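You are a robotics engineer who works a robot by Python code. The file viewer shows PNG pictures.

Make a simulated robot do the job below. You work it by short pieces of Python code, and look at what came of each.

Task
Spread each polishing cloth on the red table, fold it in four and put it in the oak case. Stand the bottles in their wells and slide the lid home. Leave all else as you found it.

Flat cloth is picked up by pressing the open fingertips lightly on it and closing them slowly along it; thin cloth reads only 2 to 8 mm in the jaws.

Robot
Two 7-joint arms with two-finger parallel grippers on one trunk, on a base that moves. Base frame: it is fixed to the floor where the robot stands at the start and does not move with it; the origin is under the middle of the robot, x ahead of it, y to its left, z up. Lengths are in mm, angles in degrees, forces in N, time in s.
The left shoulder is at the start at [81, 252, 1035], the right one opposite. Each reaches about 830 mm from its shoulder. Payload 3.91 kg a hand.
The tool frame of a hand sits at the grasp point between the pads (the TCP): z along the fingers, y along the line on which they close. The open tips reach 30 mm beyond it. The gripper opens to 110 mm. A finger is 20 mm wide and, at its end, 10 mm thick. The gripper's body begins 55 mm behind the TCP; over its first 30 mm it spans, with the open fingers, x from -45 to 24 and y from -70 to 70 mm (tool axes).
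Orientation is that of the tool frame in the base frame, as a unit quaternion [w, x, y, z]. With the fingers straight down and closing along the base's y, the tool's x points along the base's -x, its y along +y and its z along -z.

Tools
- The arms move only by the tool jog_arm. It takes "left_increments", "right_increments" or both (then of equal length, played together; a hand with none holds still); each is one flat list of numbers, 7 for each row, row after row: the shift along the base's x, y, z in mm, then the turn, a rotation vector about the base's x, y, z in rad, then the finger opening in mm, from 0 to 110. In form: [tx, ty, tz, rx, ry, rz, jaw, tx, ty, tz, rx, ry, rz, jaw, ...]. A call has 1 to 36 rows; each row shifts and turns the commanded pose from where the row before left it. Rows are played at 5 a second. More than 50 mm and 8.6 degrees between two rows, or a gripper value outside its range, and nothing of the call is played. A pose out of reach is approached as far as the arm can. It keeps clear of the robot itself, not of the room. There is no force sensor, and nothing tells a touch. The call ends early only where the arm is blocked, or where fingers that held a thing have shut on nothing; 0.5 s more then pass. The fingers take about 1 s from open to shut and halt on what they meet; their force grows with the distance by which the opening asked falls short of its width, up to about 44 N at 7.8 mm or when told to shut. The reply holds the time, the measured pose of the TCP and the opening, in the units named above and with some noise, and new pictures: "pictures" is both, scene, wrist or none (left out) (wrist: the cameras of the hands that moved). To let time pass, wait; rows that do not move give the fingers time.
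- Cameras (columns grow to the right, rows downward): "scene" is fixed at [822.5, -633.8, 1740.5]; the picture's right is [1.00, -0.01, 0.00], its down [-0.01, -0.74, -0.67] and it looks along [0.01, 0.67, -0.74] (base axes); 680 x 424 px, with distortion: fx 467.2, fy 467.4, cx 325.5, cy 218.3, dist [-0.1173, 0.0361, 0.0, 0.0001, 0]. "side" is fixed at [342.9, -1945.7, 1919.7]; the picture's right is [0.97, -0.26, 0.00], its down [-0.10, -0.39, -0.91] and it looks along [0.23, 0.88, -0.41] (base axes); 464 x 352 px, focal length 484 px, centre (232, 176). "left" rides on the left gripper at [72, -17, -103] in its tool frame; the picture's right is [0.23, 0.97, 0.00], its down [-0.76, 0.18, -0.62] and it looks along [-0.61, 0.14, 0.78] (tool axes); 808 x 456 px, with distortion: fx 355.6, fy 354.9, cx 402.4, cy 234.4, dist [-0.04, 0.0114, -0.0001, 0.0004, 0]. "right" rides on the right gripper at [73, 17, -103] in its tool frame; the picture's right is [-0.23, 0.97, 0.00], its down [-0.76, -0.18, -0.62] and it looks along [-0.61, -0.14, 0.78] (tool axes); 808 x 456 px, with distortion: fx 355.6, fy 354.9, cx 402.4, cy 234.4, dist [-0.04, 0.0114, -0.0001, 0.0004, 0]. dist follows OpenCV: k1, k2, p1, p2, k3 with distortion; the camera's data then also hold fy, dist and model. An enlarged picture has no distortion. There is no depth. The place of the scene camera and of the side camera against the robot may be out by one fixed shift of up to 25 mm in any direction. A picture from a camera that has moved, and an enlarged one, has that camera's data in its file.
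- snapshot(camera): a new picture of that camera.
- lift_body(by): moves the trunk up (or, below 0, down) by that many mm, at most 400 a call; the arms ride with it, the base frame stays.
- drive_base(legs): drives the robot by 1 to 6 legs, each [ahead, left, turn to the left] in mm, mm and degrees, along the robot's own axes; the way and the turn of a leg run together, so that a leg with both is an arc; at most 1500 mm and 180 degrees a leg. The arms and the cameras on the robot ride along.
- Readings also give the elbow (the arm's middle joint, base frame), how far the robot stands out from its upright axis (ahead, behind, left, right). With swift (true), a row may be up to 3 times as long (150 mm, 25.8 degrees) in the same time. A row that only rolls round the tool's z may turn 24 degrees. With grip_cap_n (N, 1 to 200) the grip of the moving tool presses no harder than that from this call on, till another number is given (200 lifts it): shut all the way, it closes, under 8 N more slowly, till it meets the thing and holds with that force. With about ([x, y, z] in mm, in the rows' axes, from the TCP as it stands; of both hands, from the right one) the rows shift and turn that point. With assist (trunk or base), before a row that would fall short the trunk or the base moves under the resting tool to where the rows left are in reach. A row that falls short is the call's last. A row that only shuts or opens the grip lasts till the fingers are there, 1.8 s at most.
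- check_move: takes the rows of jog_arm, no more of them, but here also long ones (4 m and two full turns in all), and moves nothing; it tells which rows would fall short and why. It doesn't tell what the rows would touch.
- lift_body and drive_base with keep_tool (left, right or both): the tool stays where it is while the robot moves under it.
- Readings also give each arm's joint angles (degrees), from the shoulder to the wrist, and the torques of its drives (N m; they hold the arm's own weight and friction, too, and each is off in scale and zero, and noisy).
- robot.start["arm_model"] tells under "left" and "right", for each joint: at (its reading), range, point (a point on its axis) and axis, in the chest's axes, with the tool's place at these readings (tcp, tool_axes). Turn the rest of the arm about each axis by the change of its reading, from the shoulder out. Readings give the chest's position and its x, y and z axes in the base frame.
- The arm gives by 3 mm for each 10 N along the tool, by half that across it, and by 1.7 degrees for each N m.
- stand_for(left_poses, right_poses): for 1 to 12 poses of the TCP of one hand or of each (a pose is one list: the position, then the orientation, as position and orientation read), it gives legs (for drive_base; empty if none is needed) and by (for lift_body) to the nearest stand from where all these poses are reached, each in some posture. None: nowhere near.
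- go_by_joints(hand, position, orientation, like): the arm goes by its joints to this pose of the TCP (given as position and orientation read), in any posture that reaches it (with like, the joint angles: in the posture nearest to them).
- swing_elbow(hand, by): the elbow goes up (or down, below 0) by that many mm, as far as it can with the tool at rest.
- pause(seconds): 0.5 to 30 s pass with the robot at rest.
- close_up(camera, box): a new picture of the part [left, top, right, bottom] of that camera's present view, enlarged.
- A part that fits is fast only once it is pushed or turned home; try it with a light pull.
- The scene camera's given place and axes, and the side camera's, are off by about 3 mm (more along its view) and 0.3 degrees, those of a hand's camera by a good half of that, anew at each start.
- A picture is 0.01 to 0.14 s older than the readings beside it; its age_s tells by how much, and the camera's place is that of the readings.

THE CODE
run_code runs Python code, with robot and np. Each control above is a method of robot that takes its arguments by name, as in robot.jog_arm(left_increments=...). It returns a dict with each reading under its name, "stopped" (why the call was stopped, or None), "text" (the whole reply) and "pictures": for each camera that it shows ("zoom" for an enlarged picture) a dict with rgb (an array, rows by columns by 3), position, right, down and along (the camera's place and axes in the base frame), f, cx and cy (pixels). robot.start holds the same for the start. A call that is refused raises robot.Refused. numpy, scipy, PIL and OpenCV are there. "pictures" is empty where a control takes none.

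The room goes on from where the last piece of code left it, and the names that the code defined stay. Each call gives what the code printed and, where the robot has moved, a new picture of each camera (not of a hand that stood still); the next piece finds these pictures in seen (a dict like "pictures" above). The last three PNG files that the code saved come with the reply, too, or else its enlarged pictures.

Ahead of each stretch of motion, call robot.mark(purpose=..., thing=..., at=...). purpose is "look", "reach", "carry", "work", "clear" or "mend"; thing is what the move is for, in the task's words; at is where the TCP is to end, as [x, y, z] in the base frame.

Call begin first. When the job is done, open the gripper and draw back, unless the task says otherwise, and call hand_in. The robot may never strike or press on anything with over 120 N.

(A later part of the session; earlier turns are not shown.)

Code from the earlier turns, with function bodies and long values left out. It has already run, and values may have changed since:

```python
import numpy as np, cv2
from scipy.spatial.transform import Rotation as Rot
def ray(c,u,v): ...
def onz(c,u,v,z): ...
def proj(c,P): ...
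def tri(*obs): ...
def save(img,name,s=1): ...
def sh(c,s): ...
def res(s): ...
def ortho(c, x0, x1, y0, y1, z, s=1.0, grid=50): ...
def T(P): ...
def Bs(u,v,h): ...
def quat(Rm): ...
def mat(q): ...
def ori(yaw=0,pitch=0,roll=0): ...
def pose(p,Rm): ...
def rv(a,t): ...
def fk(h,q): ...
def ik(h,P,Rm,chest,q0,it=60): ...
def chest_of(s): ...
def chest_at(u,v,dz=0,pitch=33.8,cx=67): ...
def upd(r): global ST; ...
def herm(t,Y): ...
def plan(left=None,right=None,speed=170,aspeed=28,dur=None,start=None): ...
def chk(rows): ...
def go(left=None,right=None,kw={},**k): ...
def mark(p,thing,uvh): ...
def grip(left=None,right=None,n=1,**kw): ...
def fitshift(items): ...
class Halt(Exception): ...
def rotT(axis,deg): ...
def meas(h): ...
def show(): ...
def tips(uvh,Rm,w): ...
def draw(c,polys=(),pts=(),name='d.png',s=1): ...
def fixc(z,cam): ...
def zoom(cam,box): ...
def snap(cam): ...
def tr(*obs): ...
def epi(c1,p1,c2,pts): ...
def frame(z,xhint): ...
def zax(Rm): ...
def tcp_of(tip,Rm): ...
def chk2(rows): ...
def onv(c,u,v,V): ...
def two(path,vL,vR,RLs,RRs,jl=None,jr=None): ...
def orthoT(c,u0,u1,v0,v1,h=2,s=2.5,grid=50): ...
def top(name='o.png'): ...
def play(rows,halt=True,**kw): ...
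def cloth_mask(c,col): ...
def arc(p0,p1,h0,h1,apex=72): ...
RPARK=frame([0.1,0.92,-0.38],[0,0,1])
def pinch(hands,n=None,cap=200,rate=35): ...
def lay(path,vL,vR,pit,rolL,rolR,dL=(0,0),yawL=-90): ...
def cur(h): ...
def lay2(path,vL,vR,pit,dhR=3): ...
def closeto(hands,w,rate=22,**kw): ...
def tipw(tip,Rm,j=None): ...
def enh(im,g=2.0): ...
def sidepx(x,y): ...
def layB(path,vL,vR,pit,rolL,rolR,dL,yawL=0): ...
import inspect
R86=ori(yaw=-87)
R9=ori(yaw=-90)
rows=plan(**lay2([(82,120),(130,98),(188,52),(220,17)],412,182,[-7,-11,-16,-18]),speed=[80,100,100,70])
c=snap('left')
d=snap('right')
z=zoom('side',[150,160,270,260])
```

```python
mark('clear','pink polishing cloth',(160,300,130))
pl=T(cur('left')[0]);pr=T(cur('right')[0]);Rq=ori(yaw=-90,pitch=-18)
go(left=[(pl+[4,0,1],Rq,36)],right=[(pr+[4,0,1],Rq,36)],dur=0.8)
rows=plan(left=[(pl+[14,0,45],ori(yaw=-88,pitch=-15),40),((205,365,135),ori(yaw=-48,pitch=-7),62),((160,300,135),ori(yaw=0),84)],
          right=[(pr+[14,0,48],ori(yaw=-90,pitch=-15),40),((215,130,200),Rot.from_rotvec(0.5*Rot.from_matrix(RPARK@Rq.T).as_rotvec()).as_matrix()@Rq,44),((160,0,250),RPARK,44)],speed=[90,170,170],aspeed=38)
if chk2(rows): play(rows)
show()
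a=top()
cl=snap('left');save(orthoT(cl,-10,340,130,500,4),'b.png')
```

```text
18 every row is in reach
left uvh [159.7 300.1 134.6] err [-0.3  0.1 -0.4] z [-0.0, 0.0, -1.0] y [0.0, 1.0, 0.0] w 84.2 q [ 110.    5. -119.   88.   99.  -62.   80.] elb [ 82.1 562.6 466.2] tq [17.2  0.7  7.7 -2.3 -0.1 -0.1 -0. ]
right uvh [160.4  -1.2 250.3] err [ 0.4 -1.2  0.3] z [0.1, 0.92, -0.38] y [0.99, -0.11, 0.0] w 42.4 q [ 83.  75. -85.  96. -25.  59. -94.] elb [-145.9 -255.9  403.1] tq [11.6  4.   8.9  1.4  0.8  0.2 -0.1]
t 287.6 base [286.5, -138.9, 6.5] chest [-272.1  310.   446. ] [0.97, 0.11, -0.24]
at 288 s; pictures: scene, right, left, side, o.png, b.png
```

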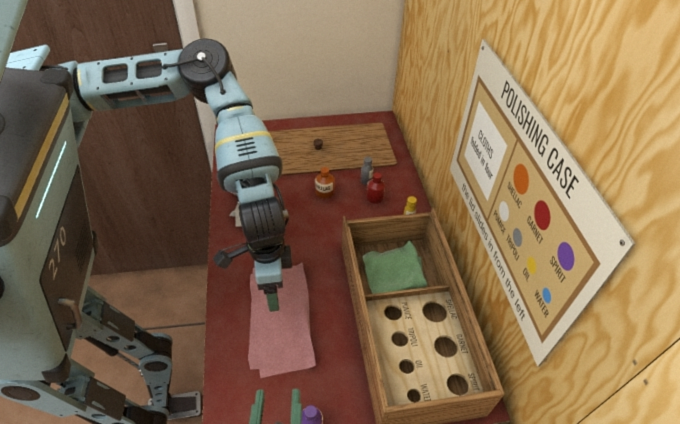

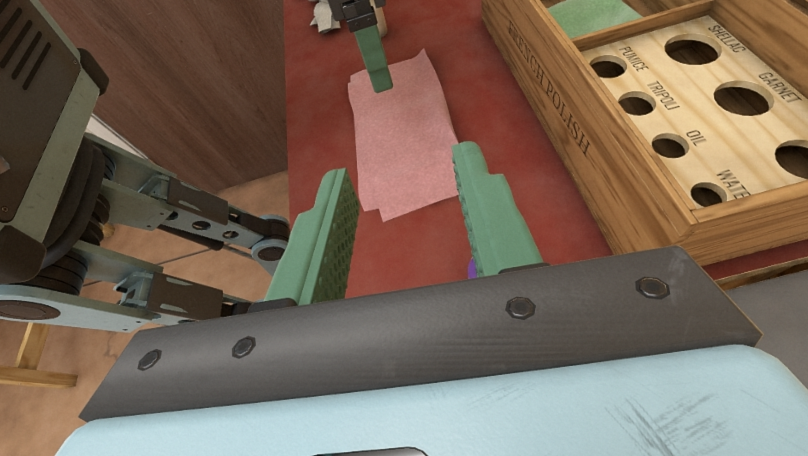

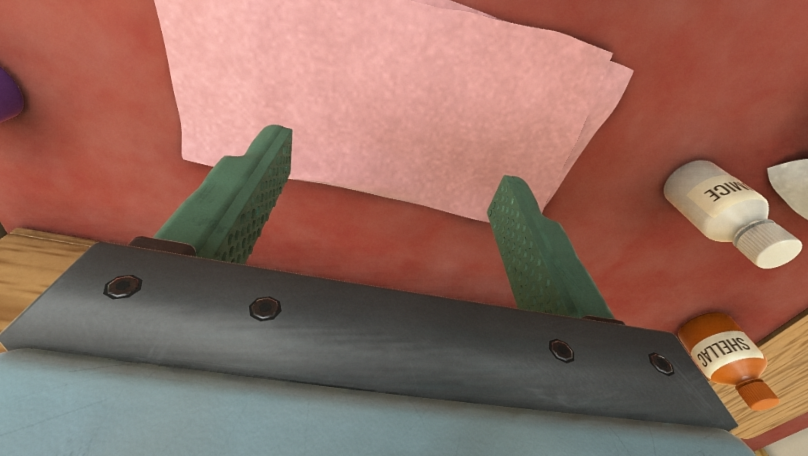

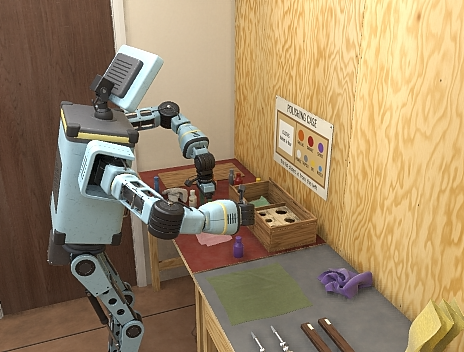

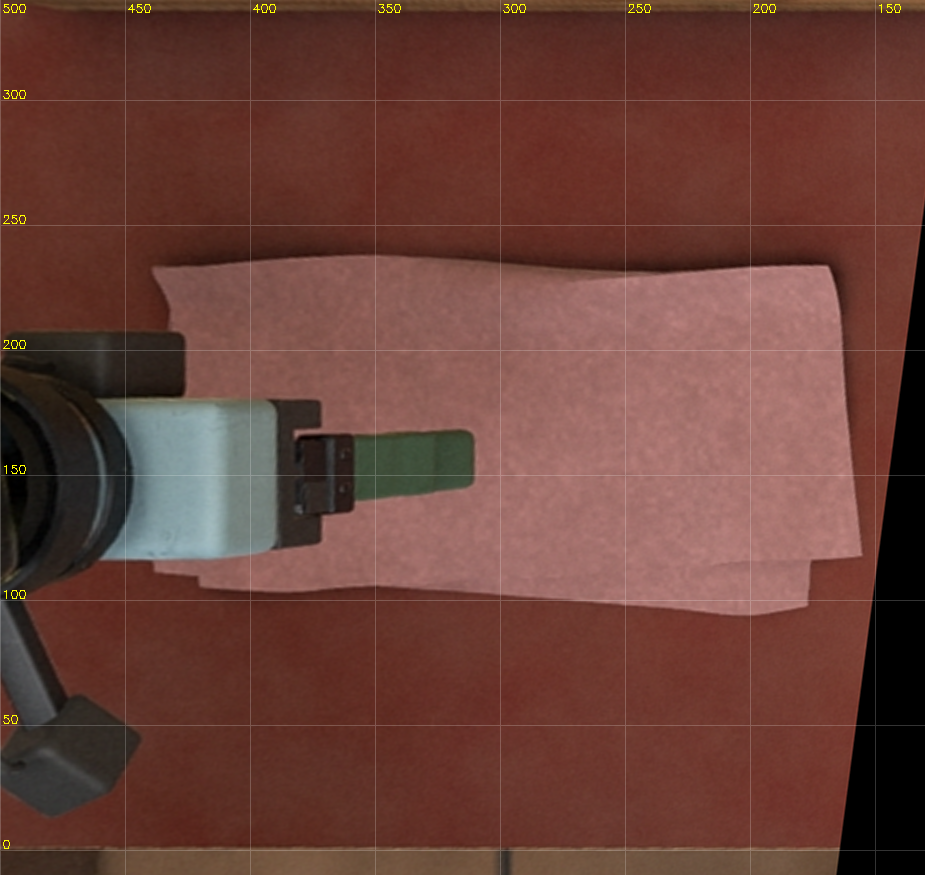

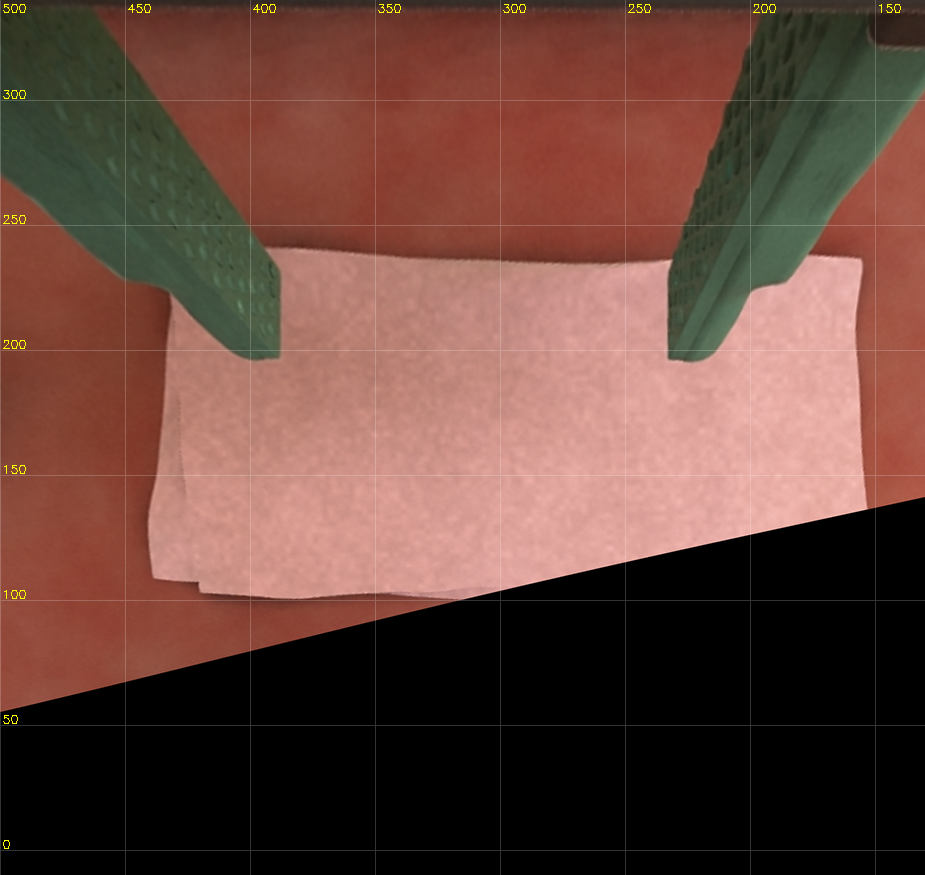

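```python
mark('reach','pink polishing cloth: middle of the strip',(167,298,33))
R00=ori(yaw=0)
go(left=[((167,298,56),R00,84),((167,298,33),R00,84)],speed=[130,40])
mark('work','pink polishing cloth: second fold',(167,298,33))
closeto(['left'],36,rate=25);show()
a=top()
c=snap('left'); save(c['rgb'],'b.png')
```

```text
left uvh [166.8 297.8  35.7] err [-0.2 -0.2  2.7] z [0.01, 0.0, -1.0] y [0.0, 1.0, 0.0] w 35.4 q [  99.    0. -124.   76.   93.  -56.   77.] elb [ 78.1 537.8 397. ] tq [15.3 -1.3  6.5 -1.6  0.1 -0.1 -0.1]
right uvh [160.3  -0.6 249.8] err [ 0.3 -0.6 -0.2] z [0.1, 0.92, -0.38] y [0.99, -0.11, 0.0] w 42.4 q [ 83.  75. -85.  96. -25.  59. -94.] elb [-145.5 -255.1  403. ] tq [12.   4.8  9.1  1.8  0.8  0.1 -0.1]
t 293.0 base [286.5, -138.9, 6.5] chest [-273.3  310.2  447. ] [0.97, 0.11, -0.23]
at 293 s; pictures: scene, left, side, o.png, b.png
```

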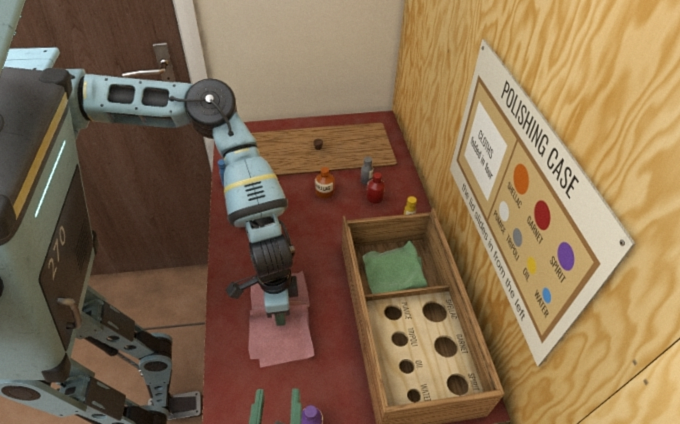

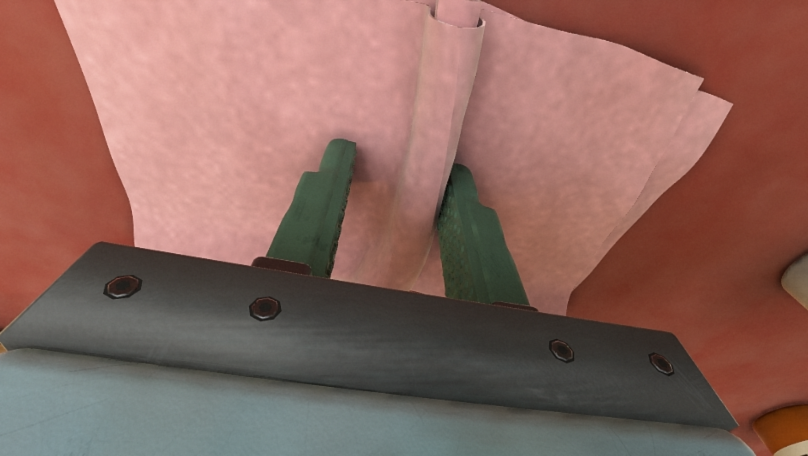

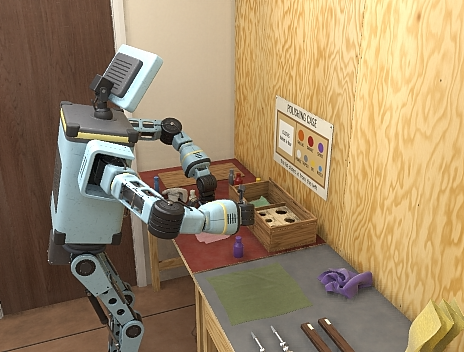

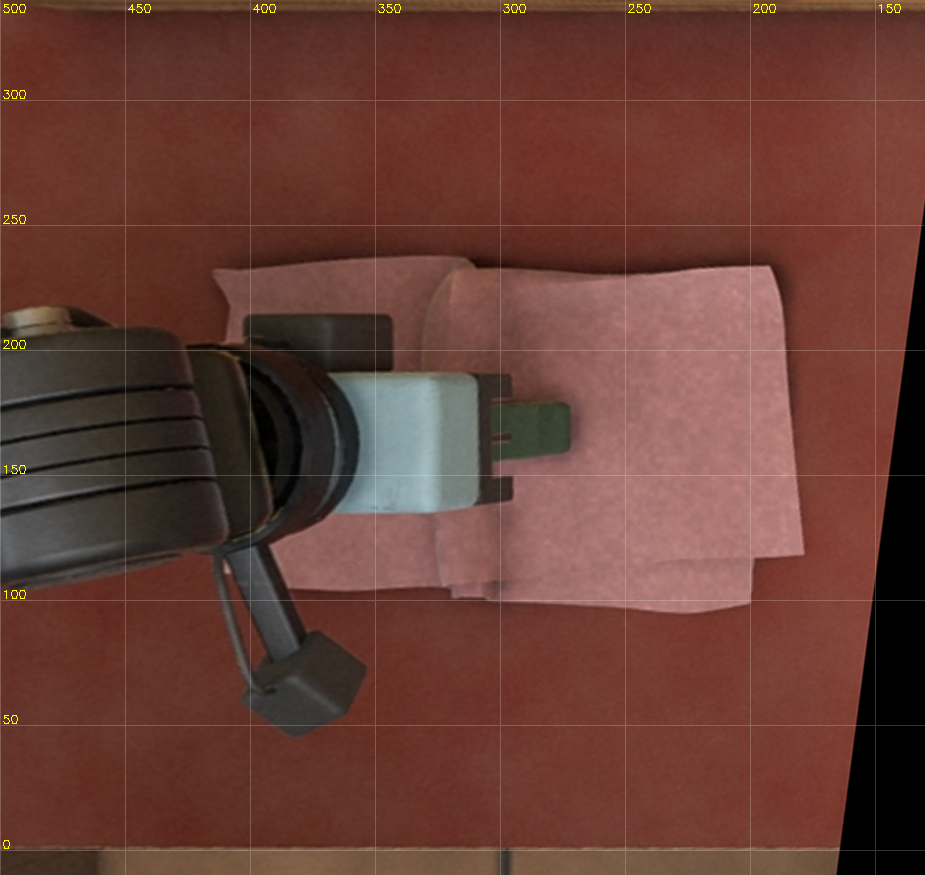

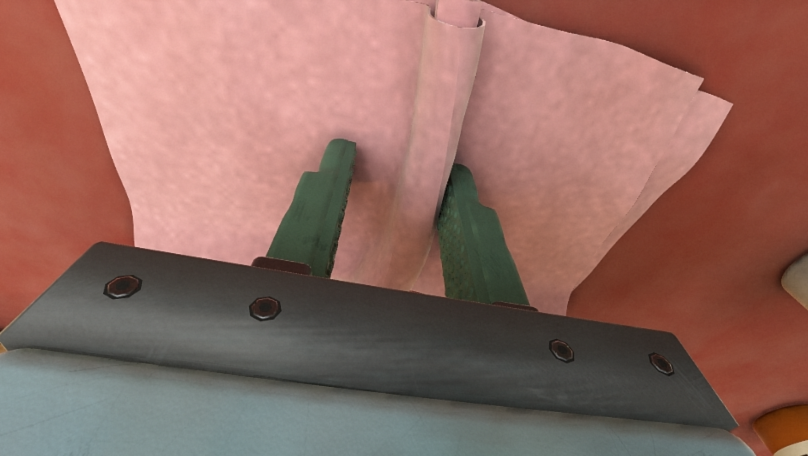

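```python
pinch(['left'],rate=25);show()
go(left=[((167,298,75),R00),((175,310,190),R00)],speed=[60,120]);show()
c=snap('left'); save(c['rgb'],'b.png')
z=zoom('scene',[215,215,345,345]);save(z['rgb'],'a.png')
z=zoom('right',[270,0,490,150]);save(z['rgb'],'c.png')
```

```text
left uvh [167.  297.5  35.6] err [ 0.  -0.5  2.5] z [0.0, -0.0, -1.0] y [0.0, 1.0, -0.0] w 8.6 q [  98.    0. -124.   76.   93.  -56.   76.] elb [ 78.3 538.8 397.1] tq [14.8 -0.3  5.3 -2.2 -0.1 -0.2 -0.1]
right uvh [160.1  -0.7 250. ] err [ 0.1 -0.7  0. ] z [0.1, 0.92, -0.38] y [0.99, -0.11, 0.0] w 42.4 q [ 83.  75. -85.  96. -25.  59. -94.] elb [-145.5 -255.1  403. ] tq [11.8  4.7  9.1  1.8  0.8  0.2 -0.1]
t 300.2 base [286.5, -138.9, 6.5] chest [-273.6  310.1  447.1] [0.97, 0.11, -0.23]
left uvh [174.5 310.6 190.3] err [-0.5  0.6  0.3] z [0.0, 0.0, -1.0] y [0.0, 1.0, 0.0] w 8.3 q [ 115.    8. -116.   89.  103.  -66.   76.] elb [ 77.1 578.5 496.9] tq [17.4  0.2  8.1 -3.4  0.  -0.2 -0.1]
right uvh [160.6  -0.7 249.9] err [ 0.6 -0.7 -0.1] z [0.1, 0.92, -0.38] y [0.99, -0.11, 0.0] w 42.4 q [ 83.  75. -85.  96. -25.  59. -94.] elb [-145.7 -255.9  403.1] tq [11.9  4.8  8.9  1.9  0.8  0.2 -0.1]
t 302.6 base [286.5, -138.9, 6.5] chest [-272.7  310.3  447. ] [0.97, 0.11, -0.23]
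at 303 s; pictures: scene, left, side, b.png, a.png, c.png
```

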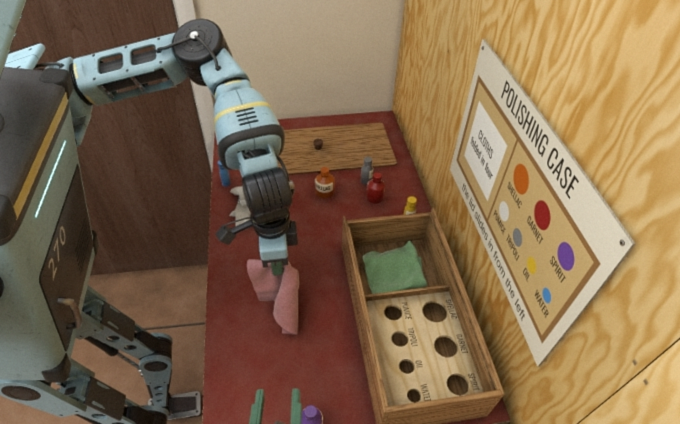

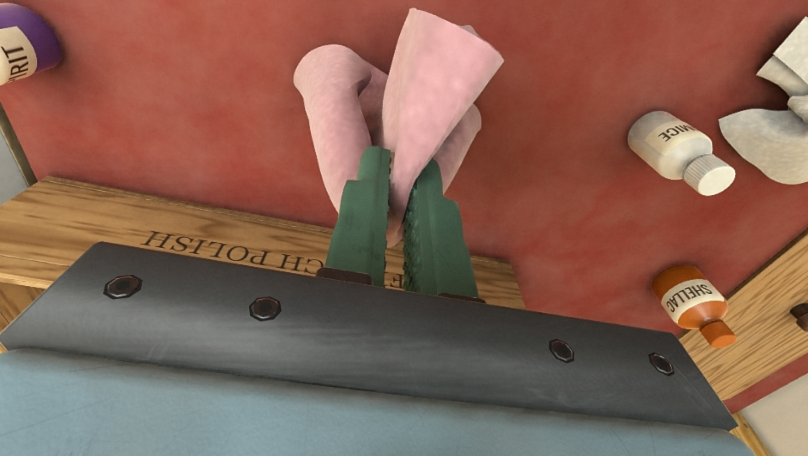

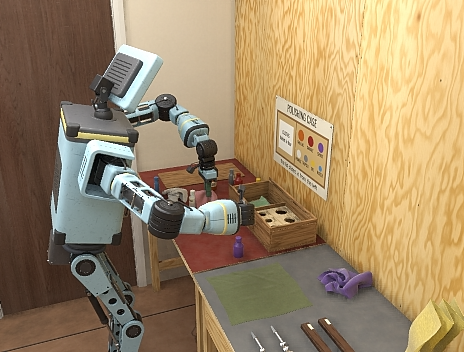

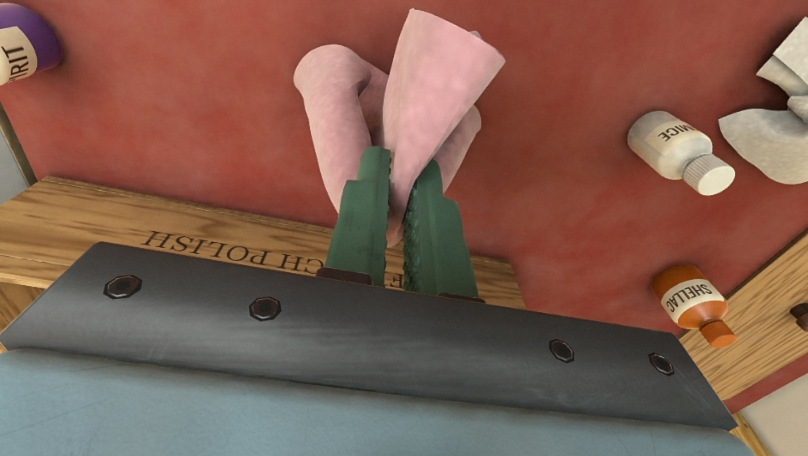

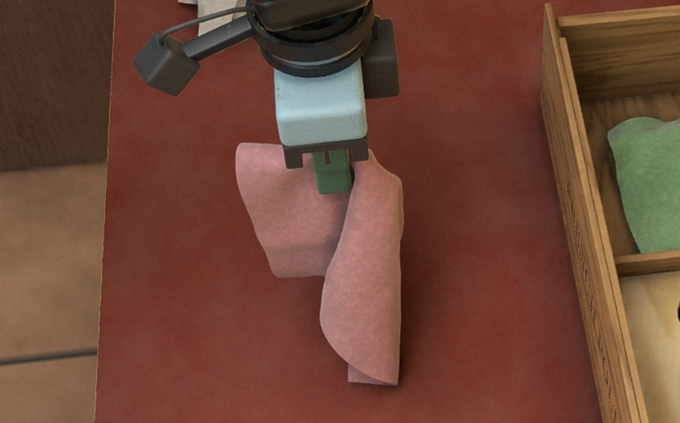

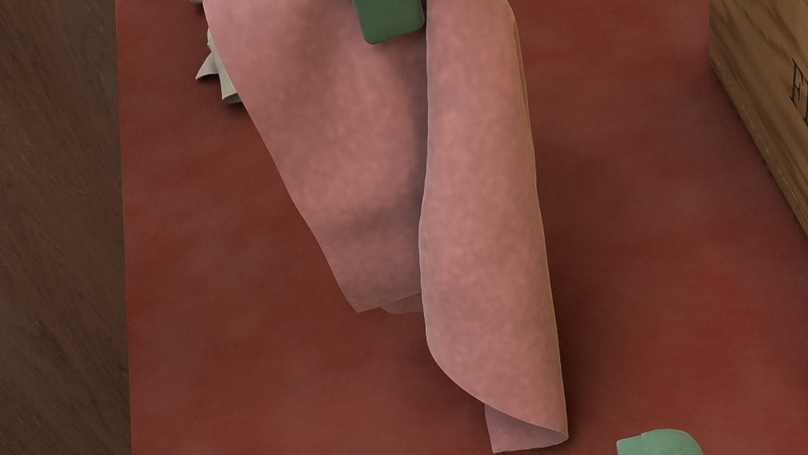

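```python
c=snap('right'); save(c['rgb'],'a.png')
z=zoom('side',[180,175,240,220]);save(z['rgb'],'b.png',1.5)
z=zoom('left',[240,0,580,260]);save(z['rgb'],'c.png',1.3)
```

```text
at 303 s; pictures: a.png, b.png, c.png
```

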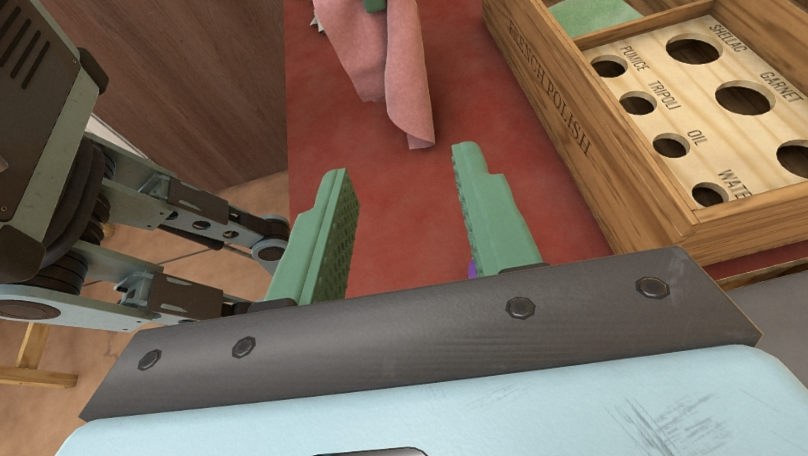

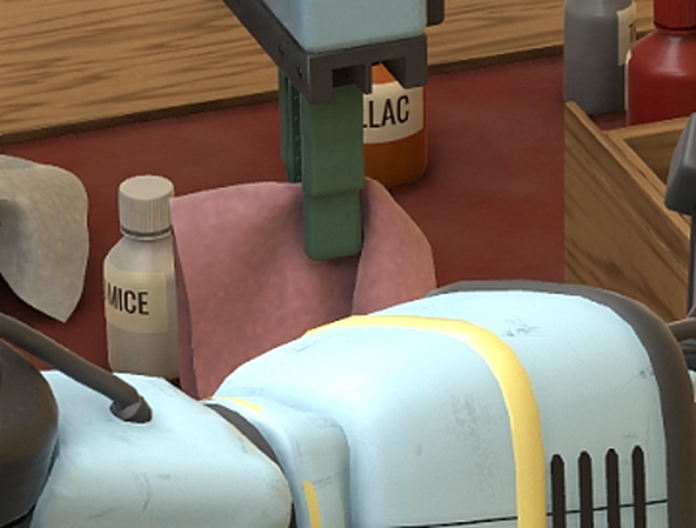

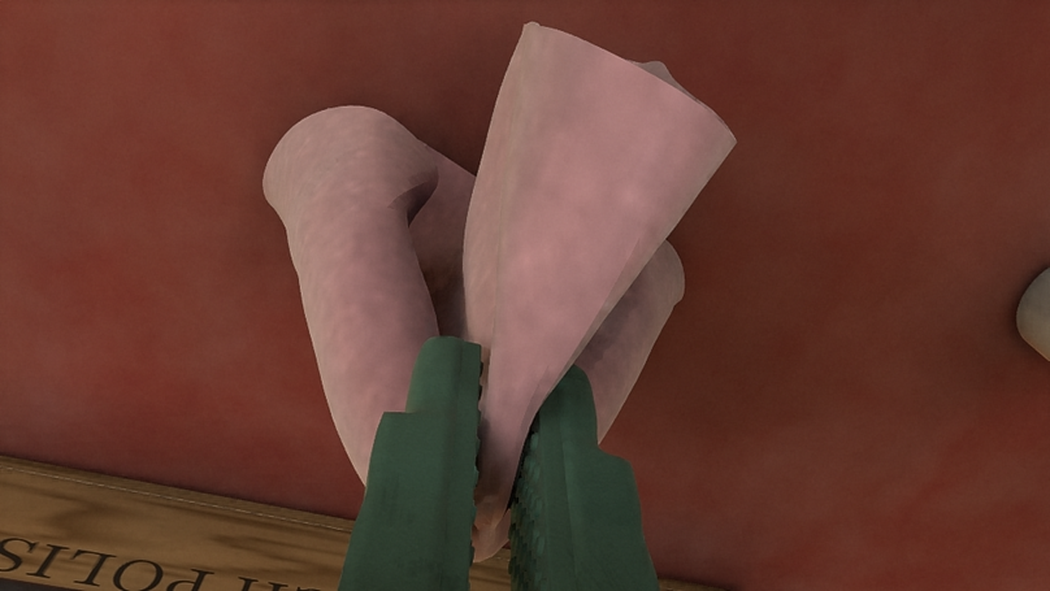

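```python
mark('mend','pink polishing cloth: straighten the drooped fold',(175,330,250))
rows=plan(left=[((175,330,250),ori(yaw=-90))],aspeed=36)
if chk2(rows): play(rows)
show()
c=snap('right'); save(c['rgb'],'a.png')
z=zoom('scene',[215,205,345,335]);save(z['rgb'],'b.png',1.5)
z=zoom('side',[175,160,245,215]);save(z['rgb'],'c.png',1.5)
```

```text
16 every row is in reach
left uvh [174.2 330.3 250.1] err [-0.8  0.3  0.1] z [0.0, 0.0, -1.0] y [1.0, 0.0, 0.0] w 2.1 q [ 117.   14. -107.   93.  102.  -76.  -14.] elb [ 72.  613.2 507.9] tq [18.2  0.9  9.  -2.8  0.  -0.2 -0.1]
right uvh [160.6  -0.8 249.9] err [ 0.6 -0.8 -0.1] z [0.1, 0.92, -0.38] y [0.99, -0.11, 0.0] w 42.4 q [ 83.  75. -85.  96. -25.  59. -94.] elb [-145.6 -256.   402.1] tq [11.7  4.8  9.3  1.7  0.8  0.2 -0.1]
t 306.6 base [286.5, -138.9, 6.5] chest [-271.8  310.   445.7] [0.97, 0.11, -0.24]
at 308 s; pictures: scene, left, side, a.png, b.png, c.png
```

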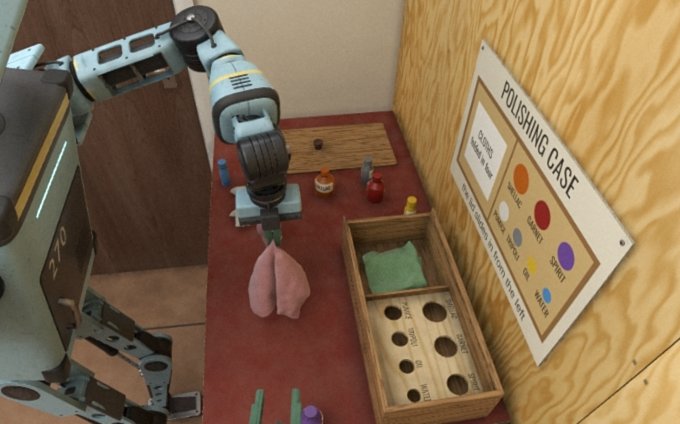

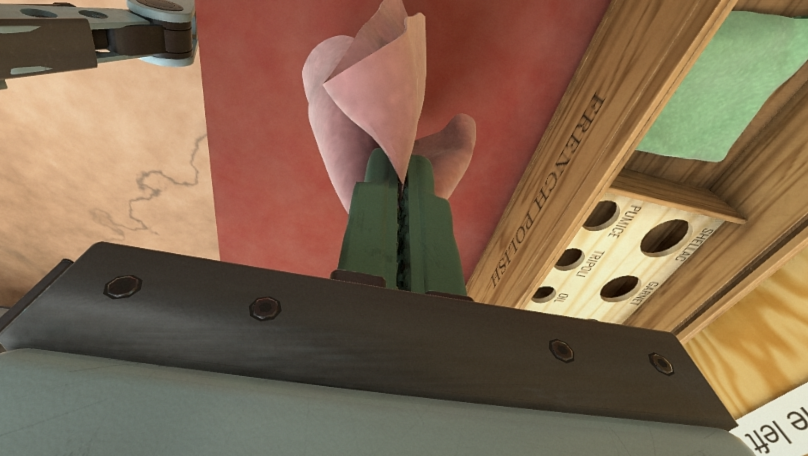

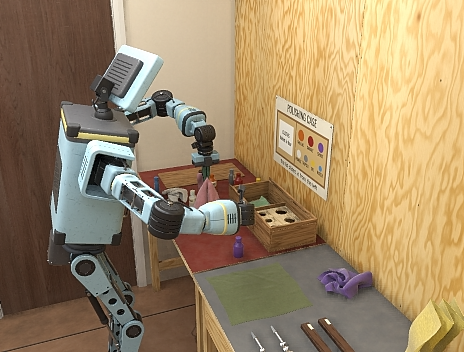

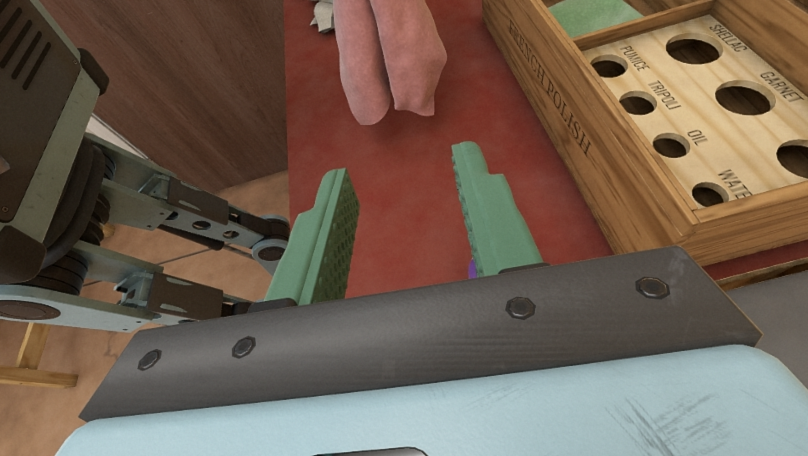

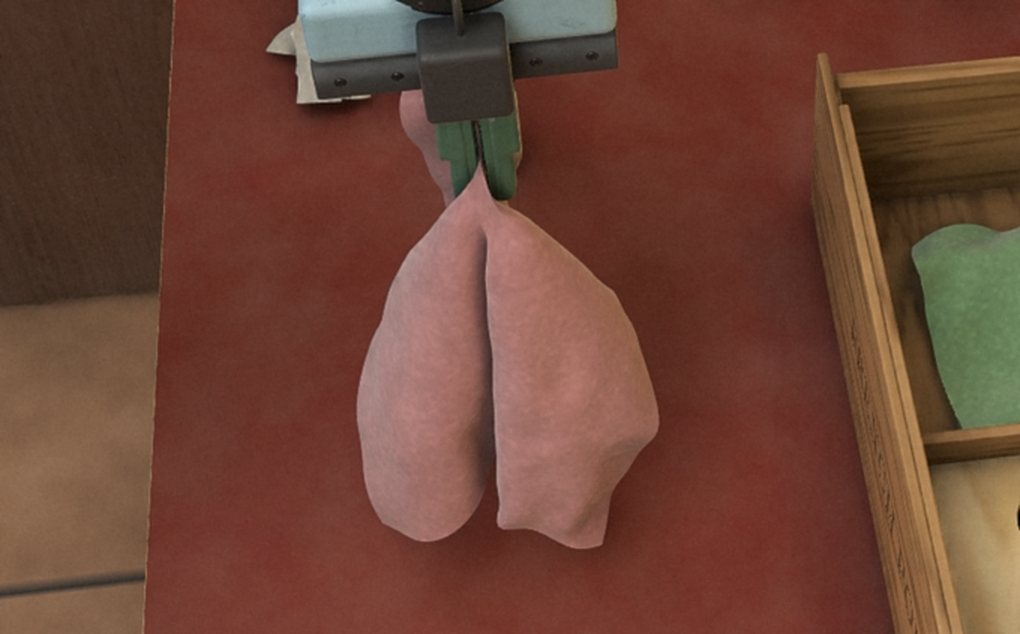

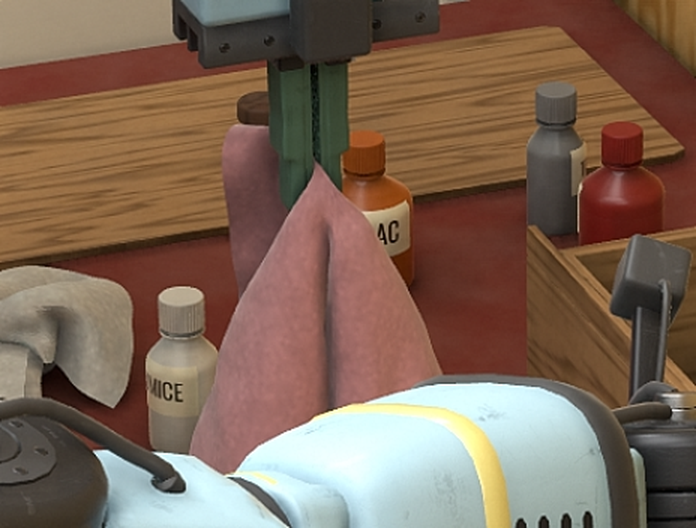

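```python
cs=zoom('scene',[235,230,325,330]);save(cs['rgb'],'a.png',1.5)
cl=zoom('left',[260,0,540,220]);save(cl['rgb'],'b.png',1.3)
cr=zoom('right',[290,0,490,140]);save(cr['rgb'],'c.png',1.3)
print(cs['rgb'].shape,cl['rgb'].shape,cr['rgb'].shape)
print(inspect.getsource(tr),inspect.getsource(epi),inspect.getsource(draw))
```

```text
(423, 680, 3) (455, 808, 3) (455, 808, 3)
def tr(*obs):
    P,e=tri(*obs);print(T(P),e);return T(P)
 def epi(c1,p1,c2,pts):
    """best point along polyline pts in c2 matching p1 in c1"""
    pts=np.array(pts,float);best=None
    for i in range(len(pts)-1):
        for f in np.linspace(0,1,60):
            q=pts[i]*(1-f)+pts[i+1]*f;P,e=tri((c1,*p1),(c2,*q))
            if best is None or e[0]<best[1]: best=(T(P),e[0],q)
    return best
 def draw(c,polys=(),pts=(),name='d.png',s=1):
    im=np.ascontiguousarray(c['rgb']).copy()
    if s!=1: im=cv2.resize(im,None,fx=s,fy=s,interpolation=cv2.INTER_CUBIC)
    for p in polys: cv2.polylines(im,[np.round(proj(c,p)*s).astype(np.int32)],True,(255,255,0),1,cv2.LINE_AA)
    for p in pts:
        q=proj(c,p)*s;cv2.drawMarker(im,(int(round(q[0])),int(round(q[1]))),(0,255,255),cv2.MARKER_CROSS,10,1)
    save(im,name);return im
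at 308 s; pictures: a.png, b.png, c.png
```

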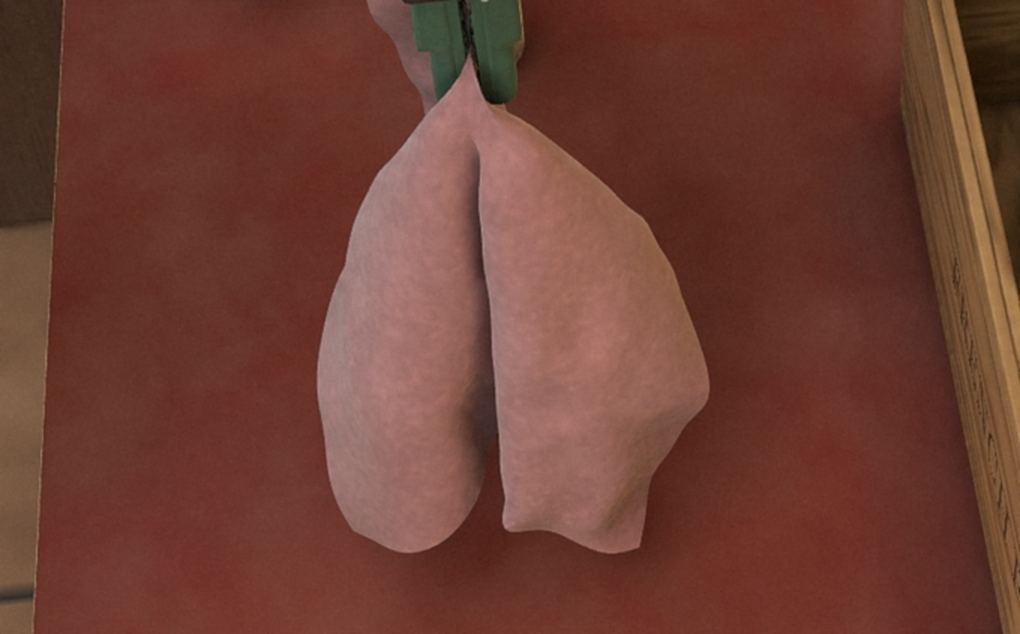

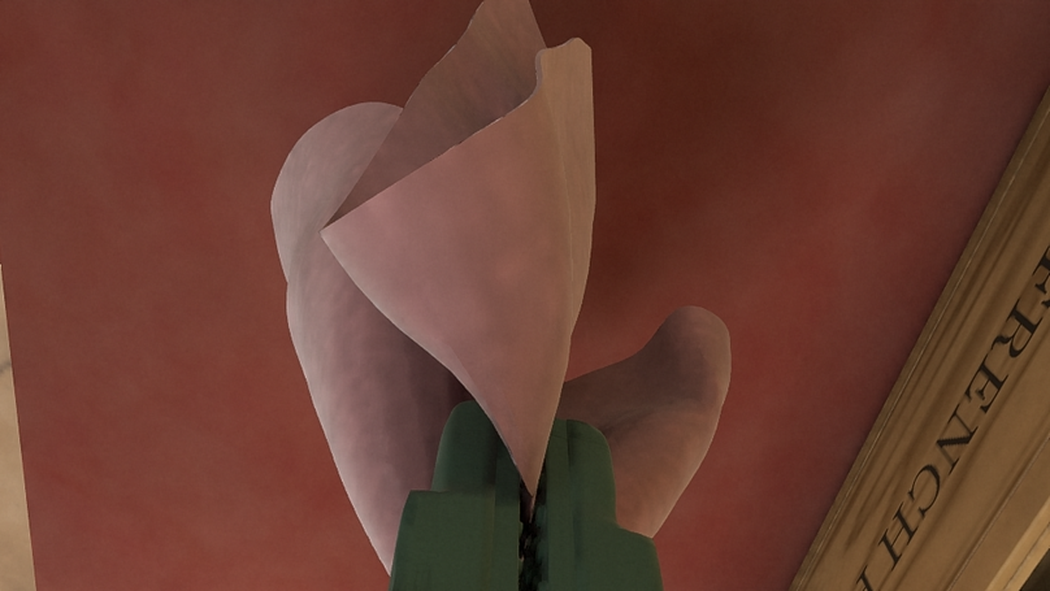

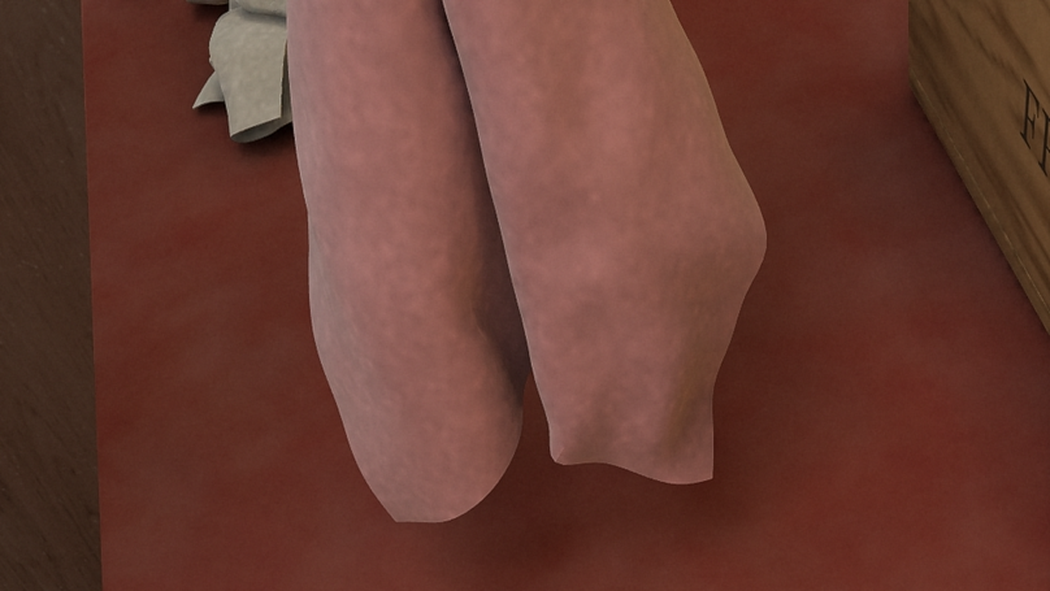

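```python
for a,b in [((640,547),(712,479)),((505,528),(555,462)),((352,527),(395,520)),((708,390),(766,240))]:
    tr((cs,a[0]/1.5,a[1]/1.5),(cr,b[0]/1.3,b[1]/1.3))
c=snap('side');save(c['rgb'],'a.png',2)
c=snap('left');save(c['rgb'],'b.png',1)
```

```text
[212.1 262.1  47.8] [1.3, 1.3]
[168.7 259.8  73.3] [0.7, 0.7]
[117.4 277.3  55.6] [0.3, 0.3]
[239.8 287.8  99.2] [0.7, 0.7]
at 308 s; pictures: a.png, b.png
```

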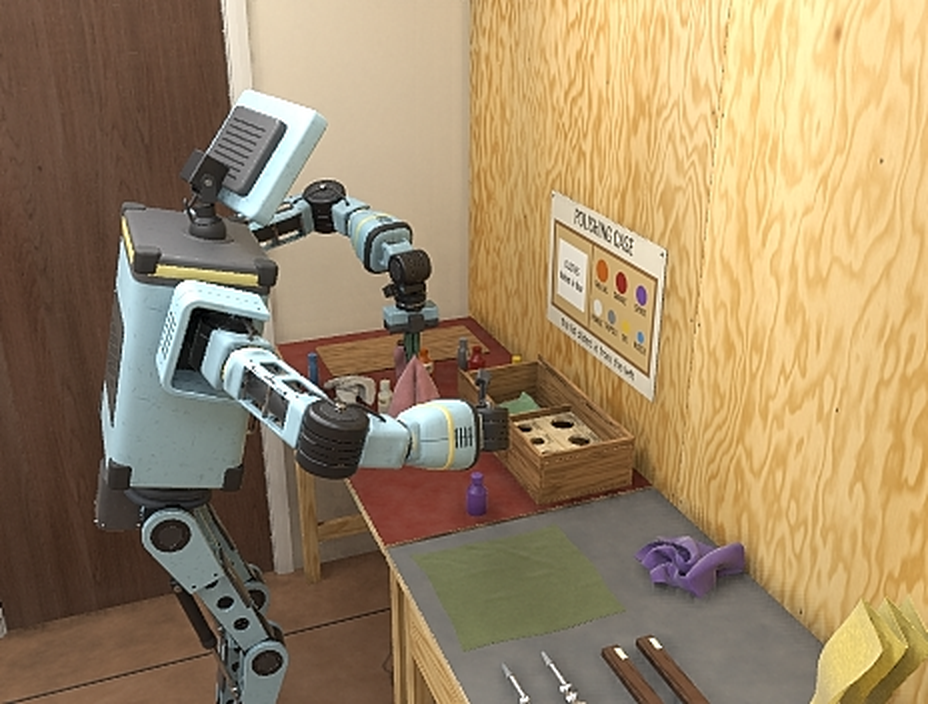

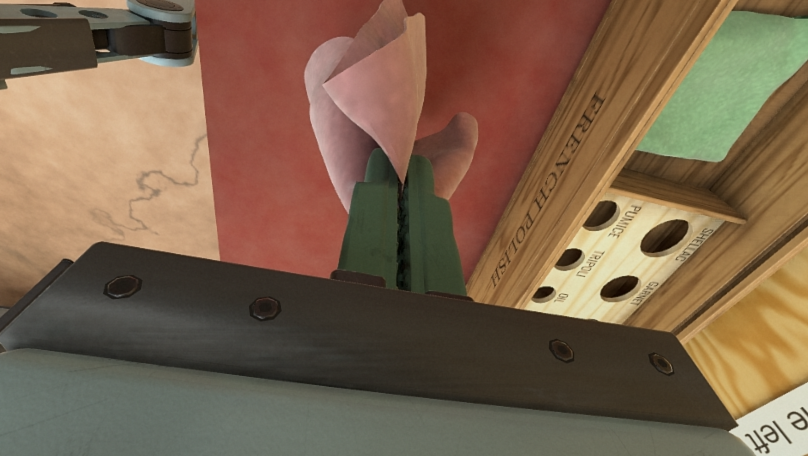

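```python
mark('mend','pink polishing cloth: trail it out on the table',(62,320,52))
rows=plan(left=[tipw((228,320,195),ori(yaw=0)),tipw((200,320,145),ori(yaw=0)),tipw((125,320,80),ori(yaw=0,pitch=5)),tipw((62,320,24),ori(yaw=0,pitch=8))],speed=[120,90,110,100],aspeed=38)
if chk2(rows): play(rows)
show()
a=top()
z=zoom('right',[240,0,520,200]);save(z['rgb'],'c.png')
```

```text
33 every row is in reach
left uvh [ 56.9 321.   53.4] err [-0.9  1.  -0.3] z [0.14, -0.0, -0.99] y [0.0, 1.0, -0.0] w 2.1 q [ 105.    4. -129.  109.   68.  -56.  114.] elb [ 81.8 559.6 431. ] tq [14.4 -0.7  6.9 -1.  -0.1 -0.1 -0.1]
right uvh [160.5  -0.7 249.9] err [ 0.5 -0.7 -0.1] z [0.1, 0.92, -0.38] y [0.99, -0.11, 0.0] w 42.4 q [ 83.  75. -85.  96. -25.  59. -94.] elb [-145.8 -255.9  403. ] tq [11.4  4.6  8.8  1.6  0.8  0.1 -0.1]
t 315.4 base [286.5, -138.9, 6.5] chest [-272.7  310.2  446.6] [0.97, 0.11, -0.23]
at 315 s; pictures: scene, left, side, o.png, c.png
```

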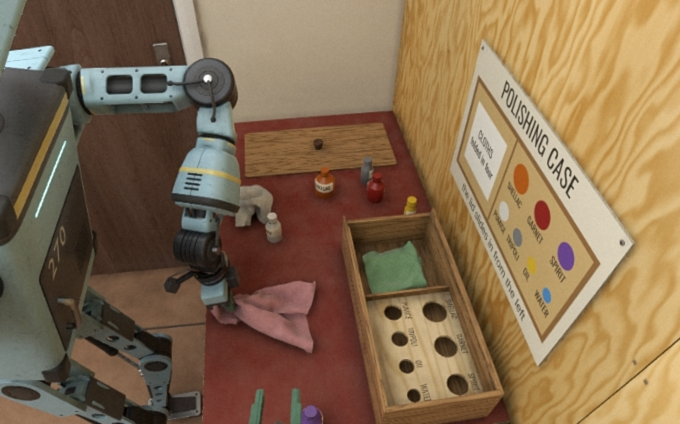

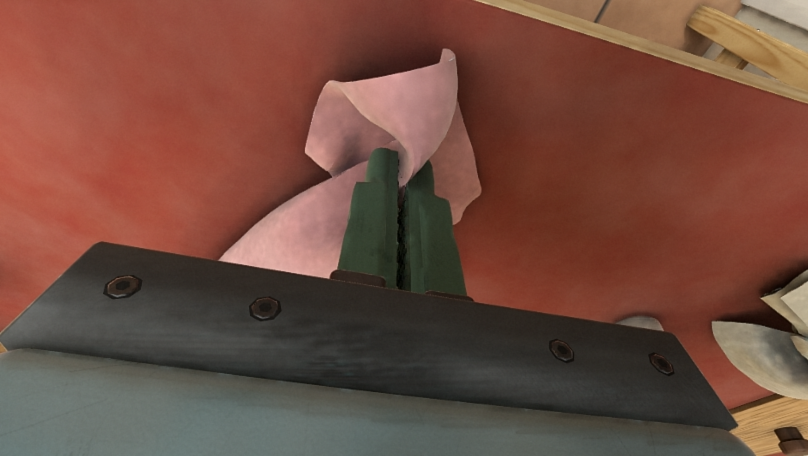

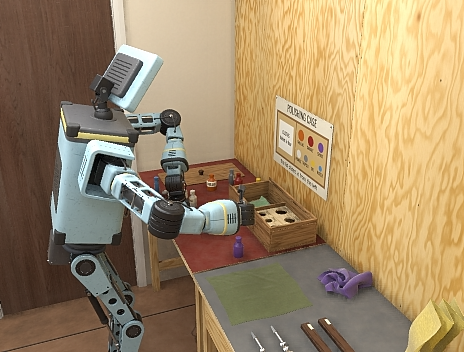

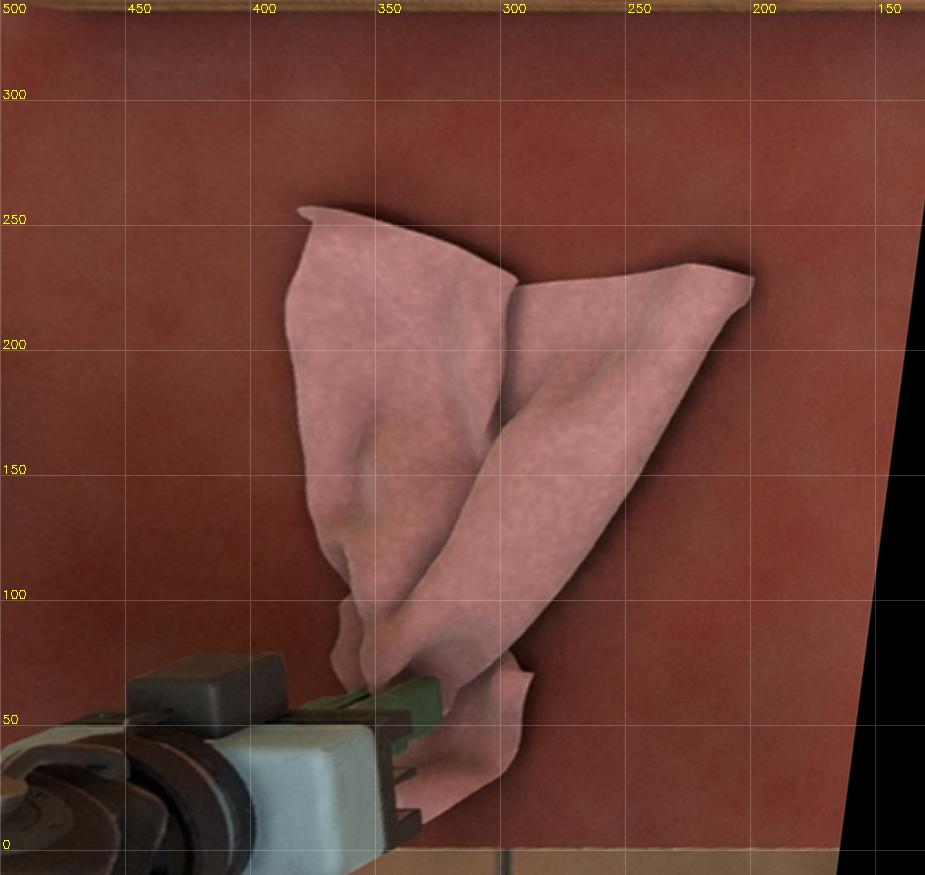

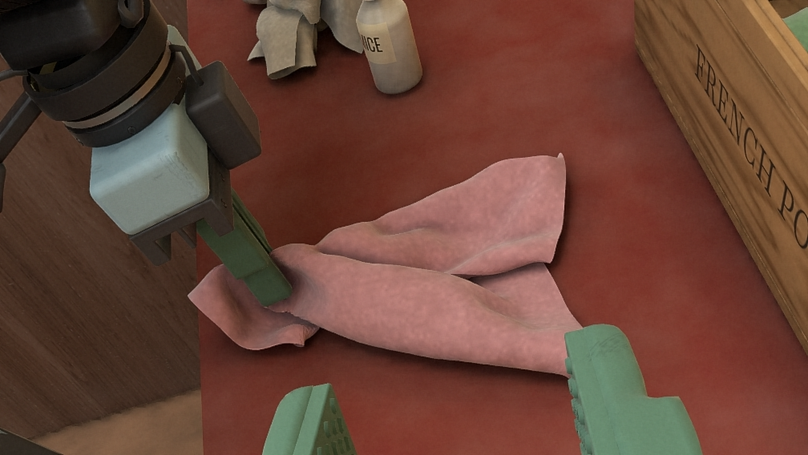

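```python
a=zoom('scene',[285,270,335,305]);b=zoom('scene',[285,325,335,360])
save(np.hstack([a['rgb'],b['rgb']]),'a.png')
r1=zoom('right',[400,35,460,105]);r2=zoom('right',[390,90,470,170]);save(np.vstack([r1['rgb'],r2['rgb']]),'b.png')
s1=zoom('side',[190,205,245,250]);save(s1['rgb'],'c.png',2)
```

```text
at 315 s; pictures: a.png, b.png, c.png
```

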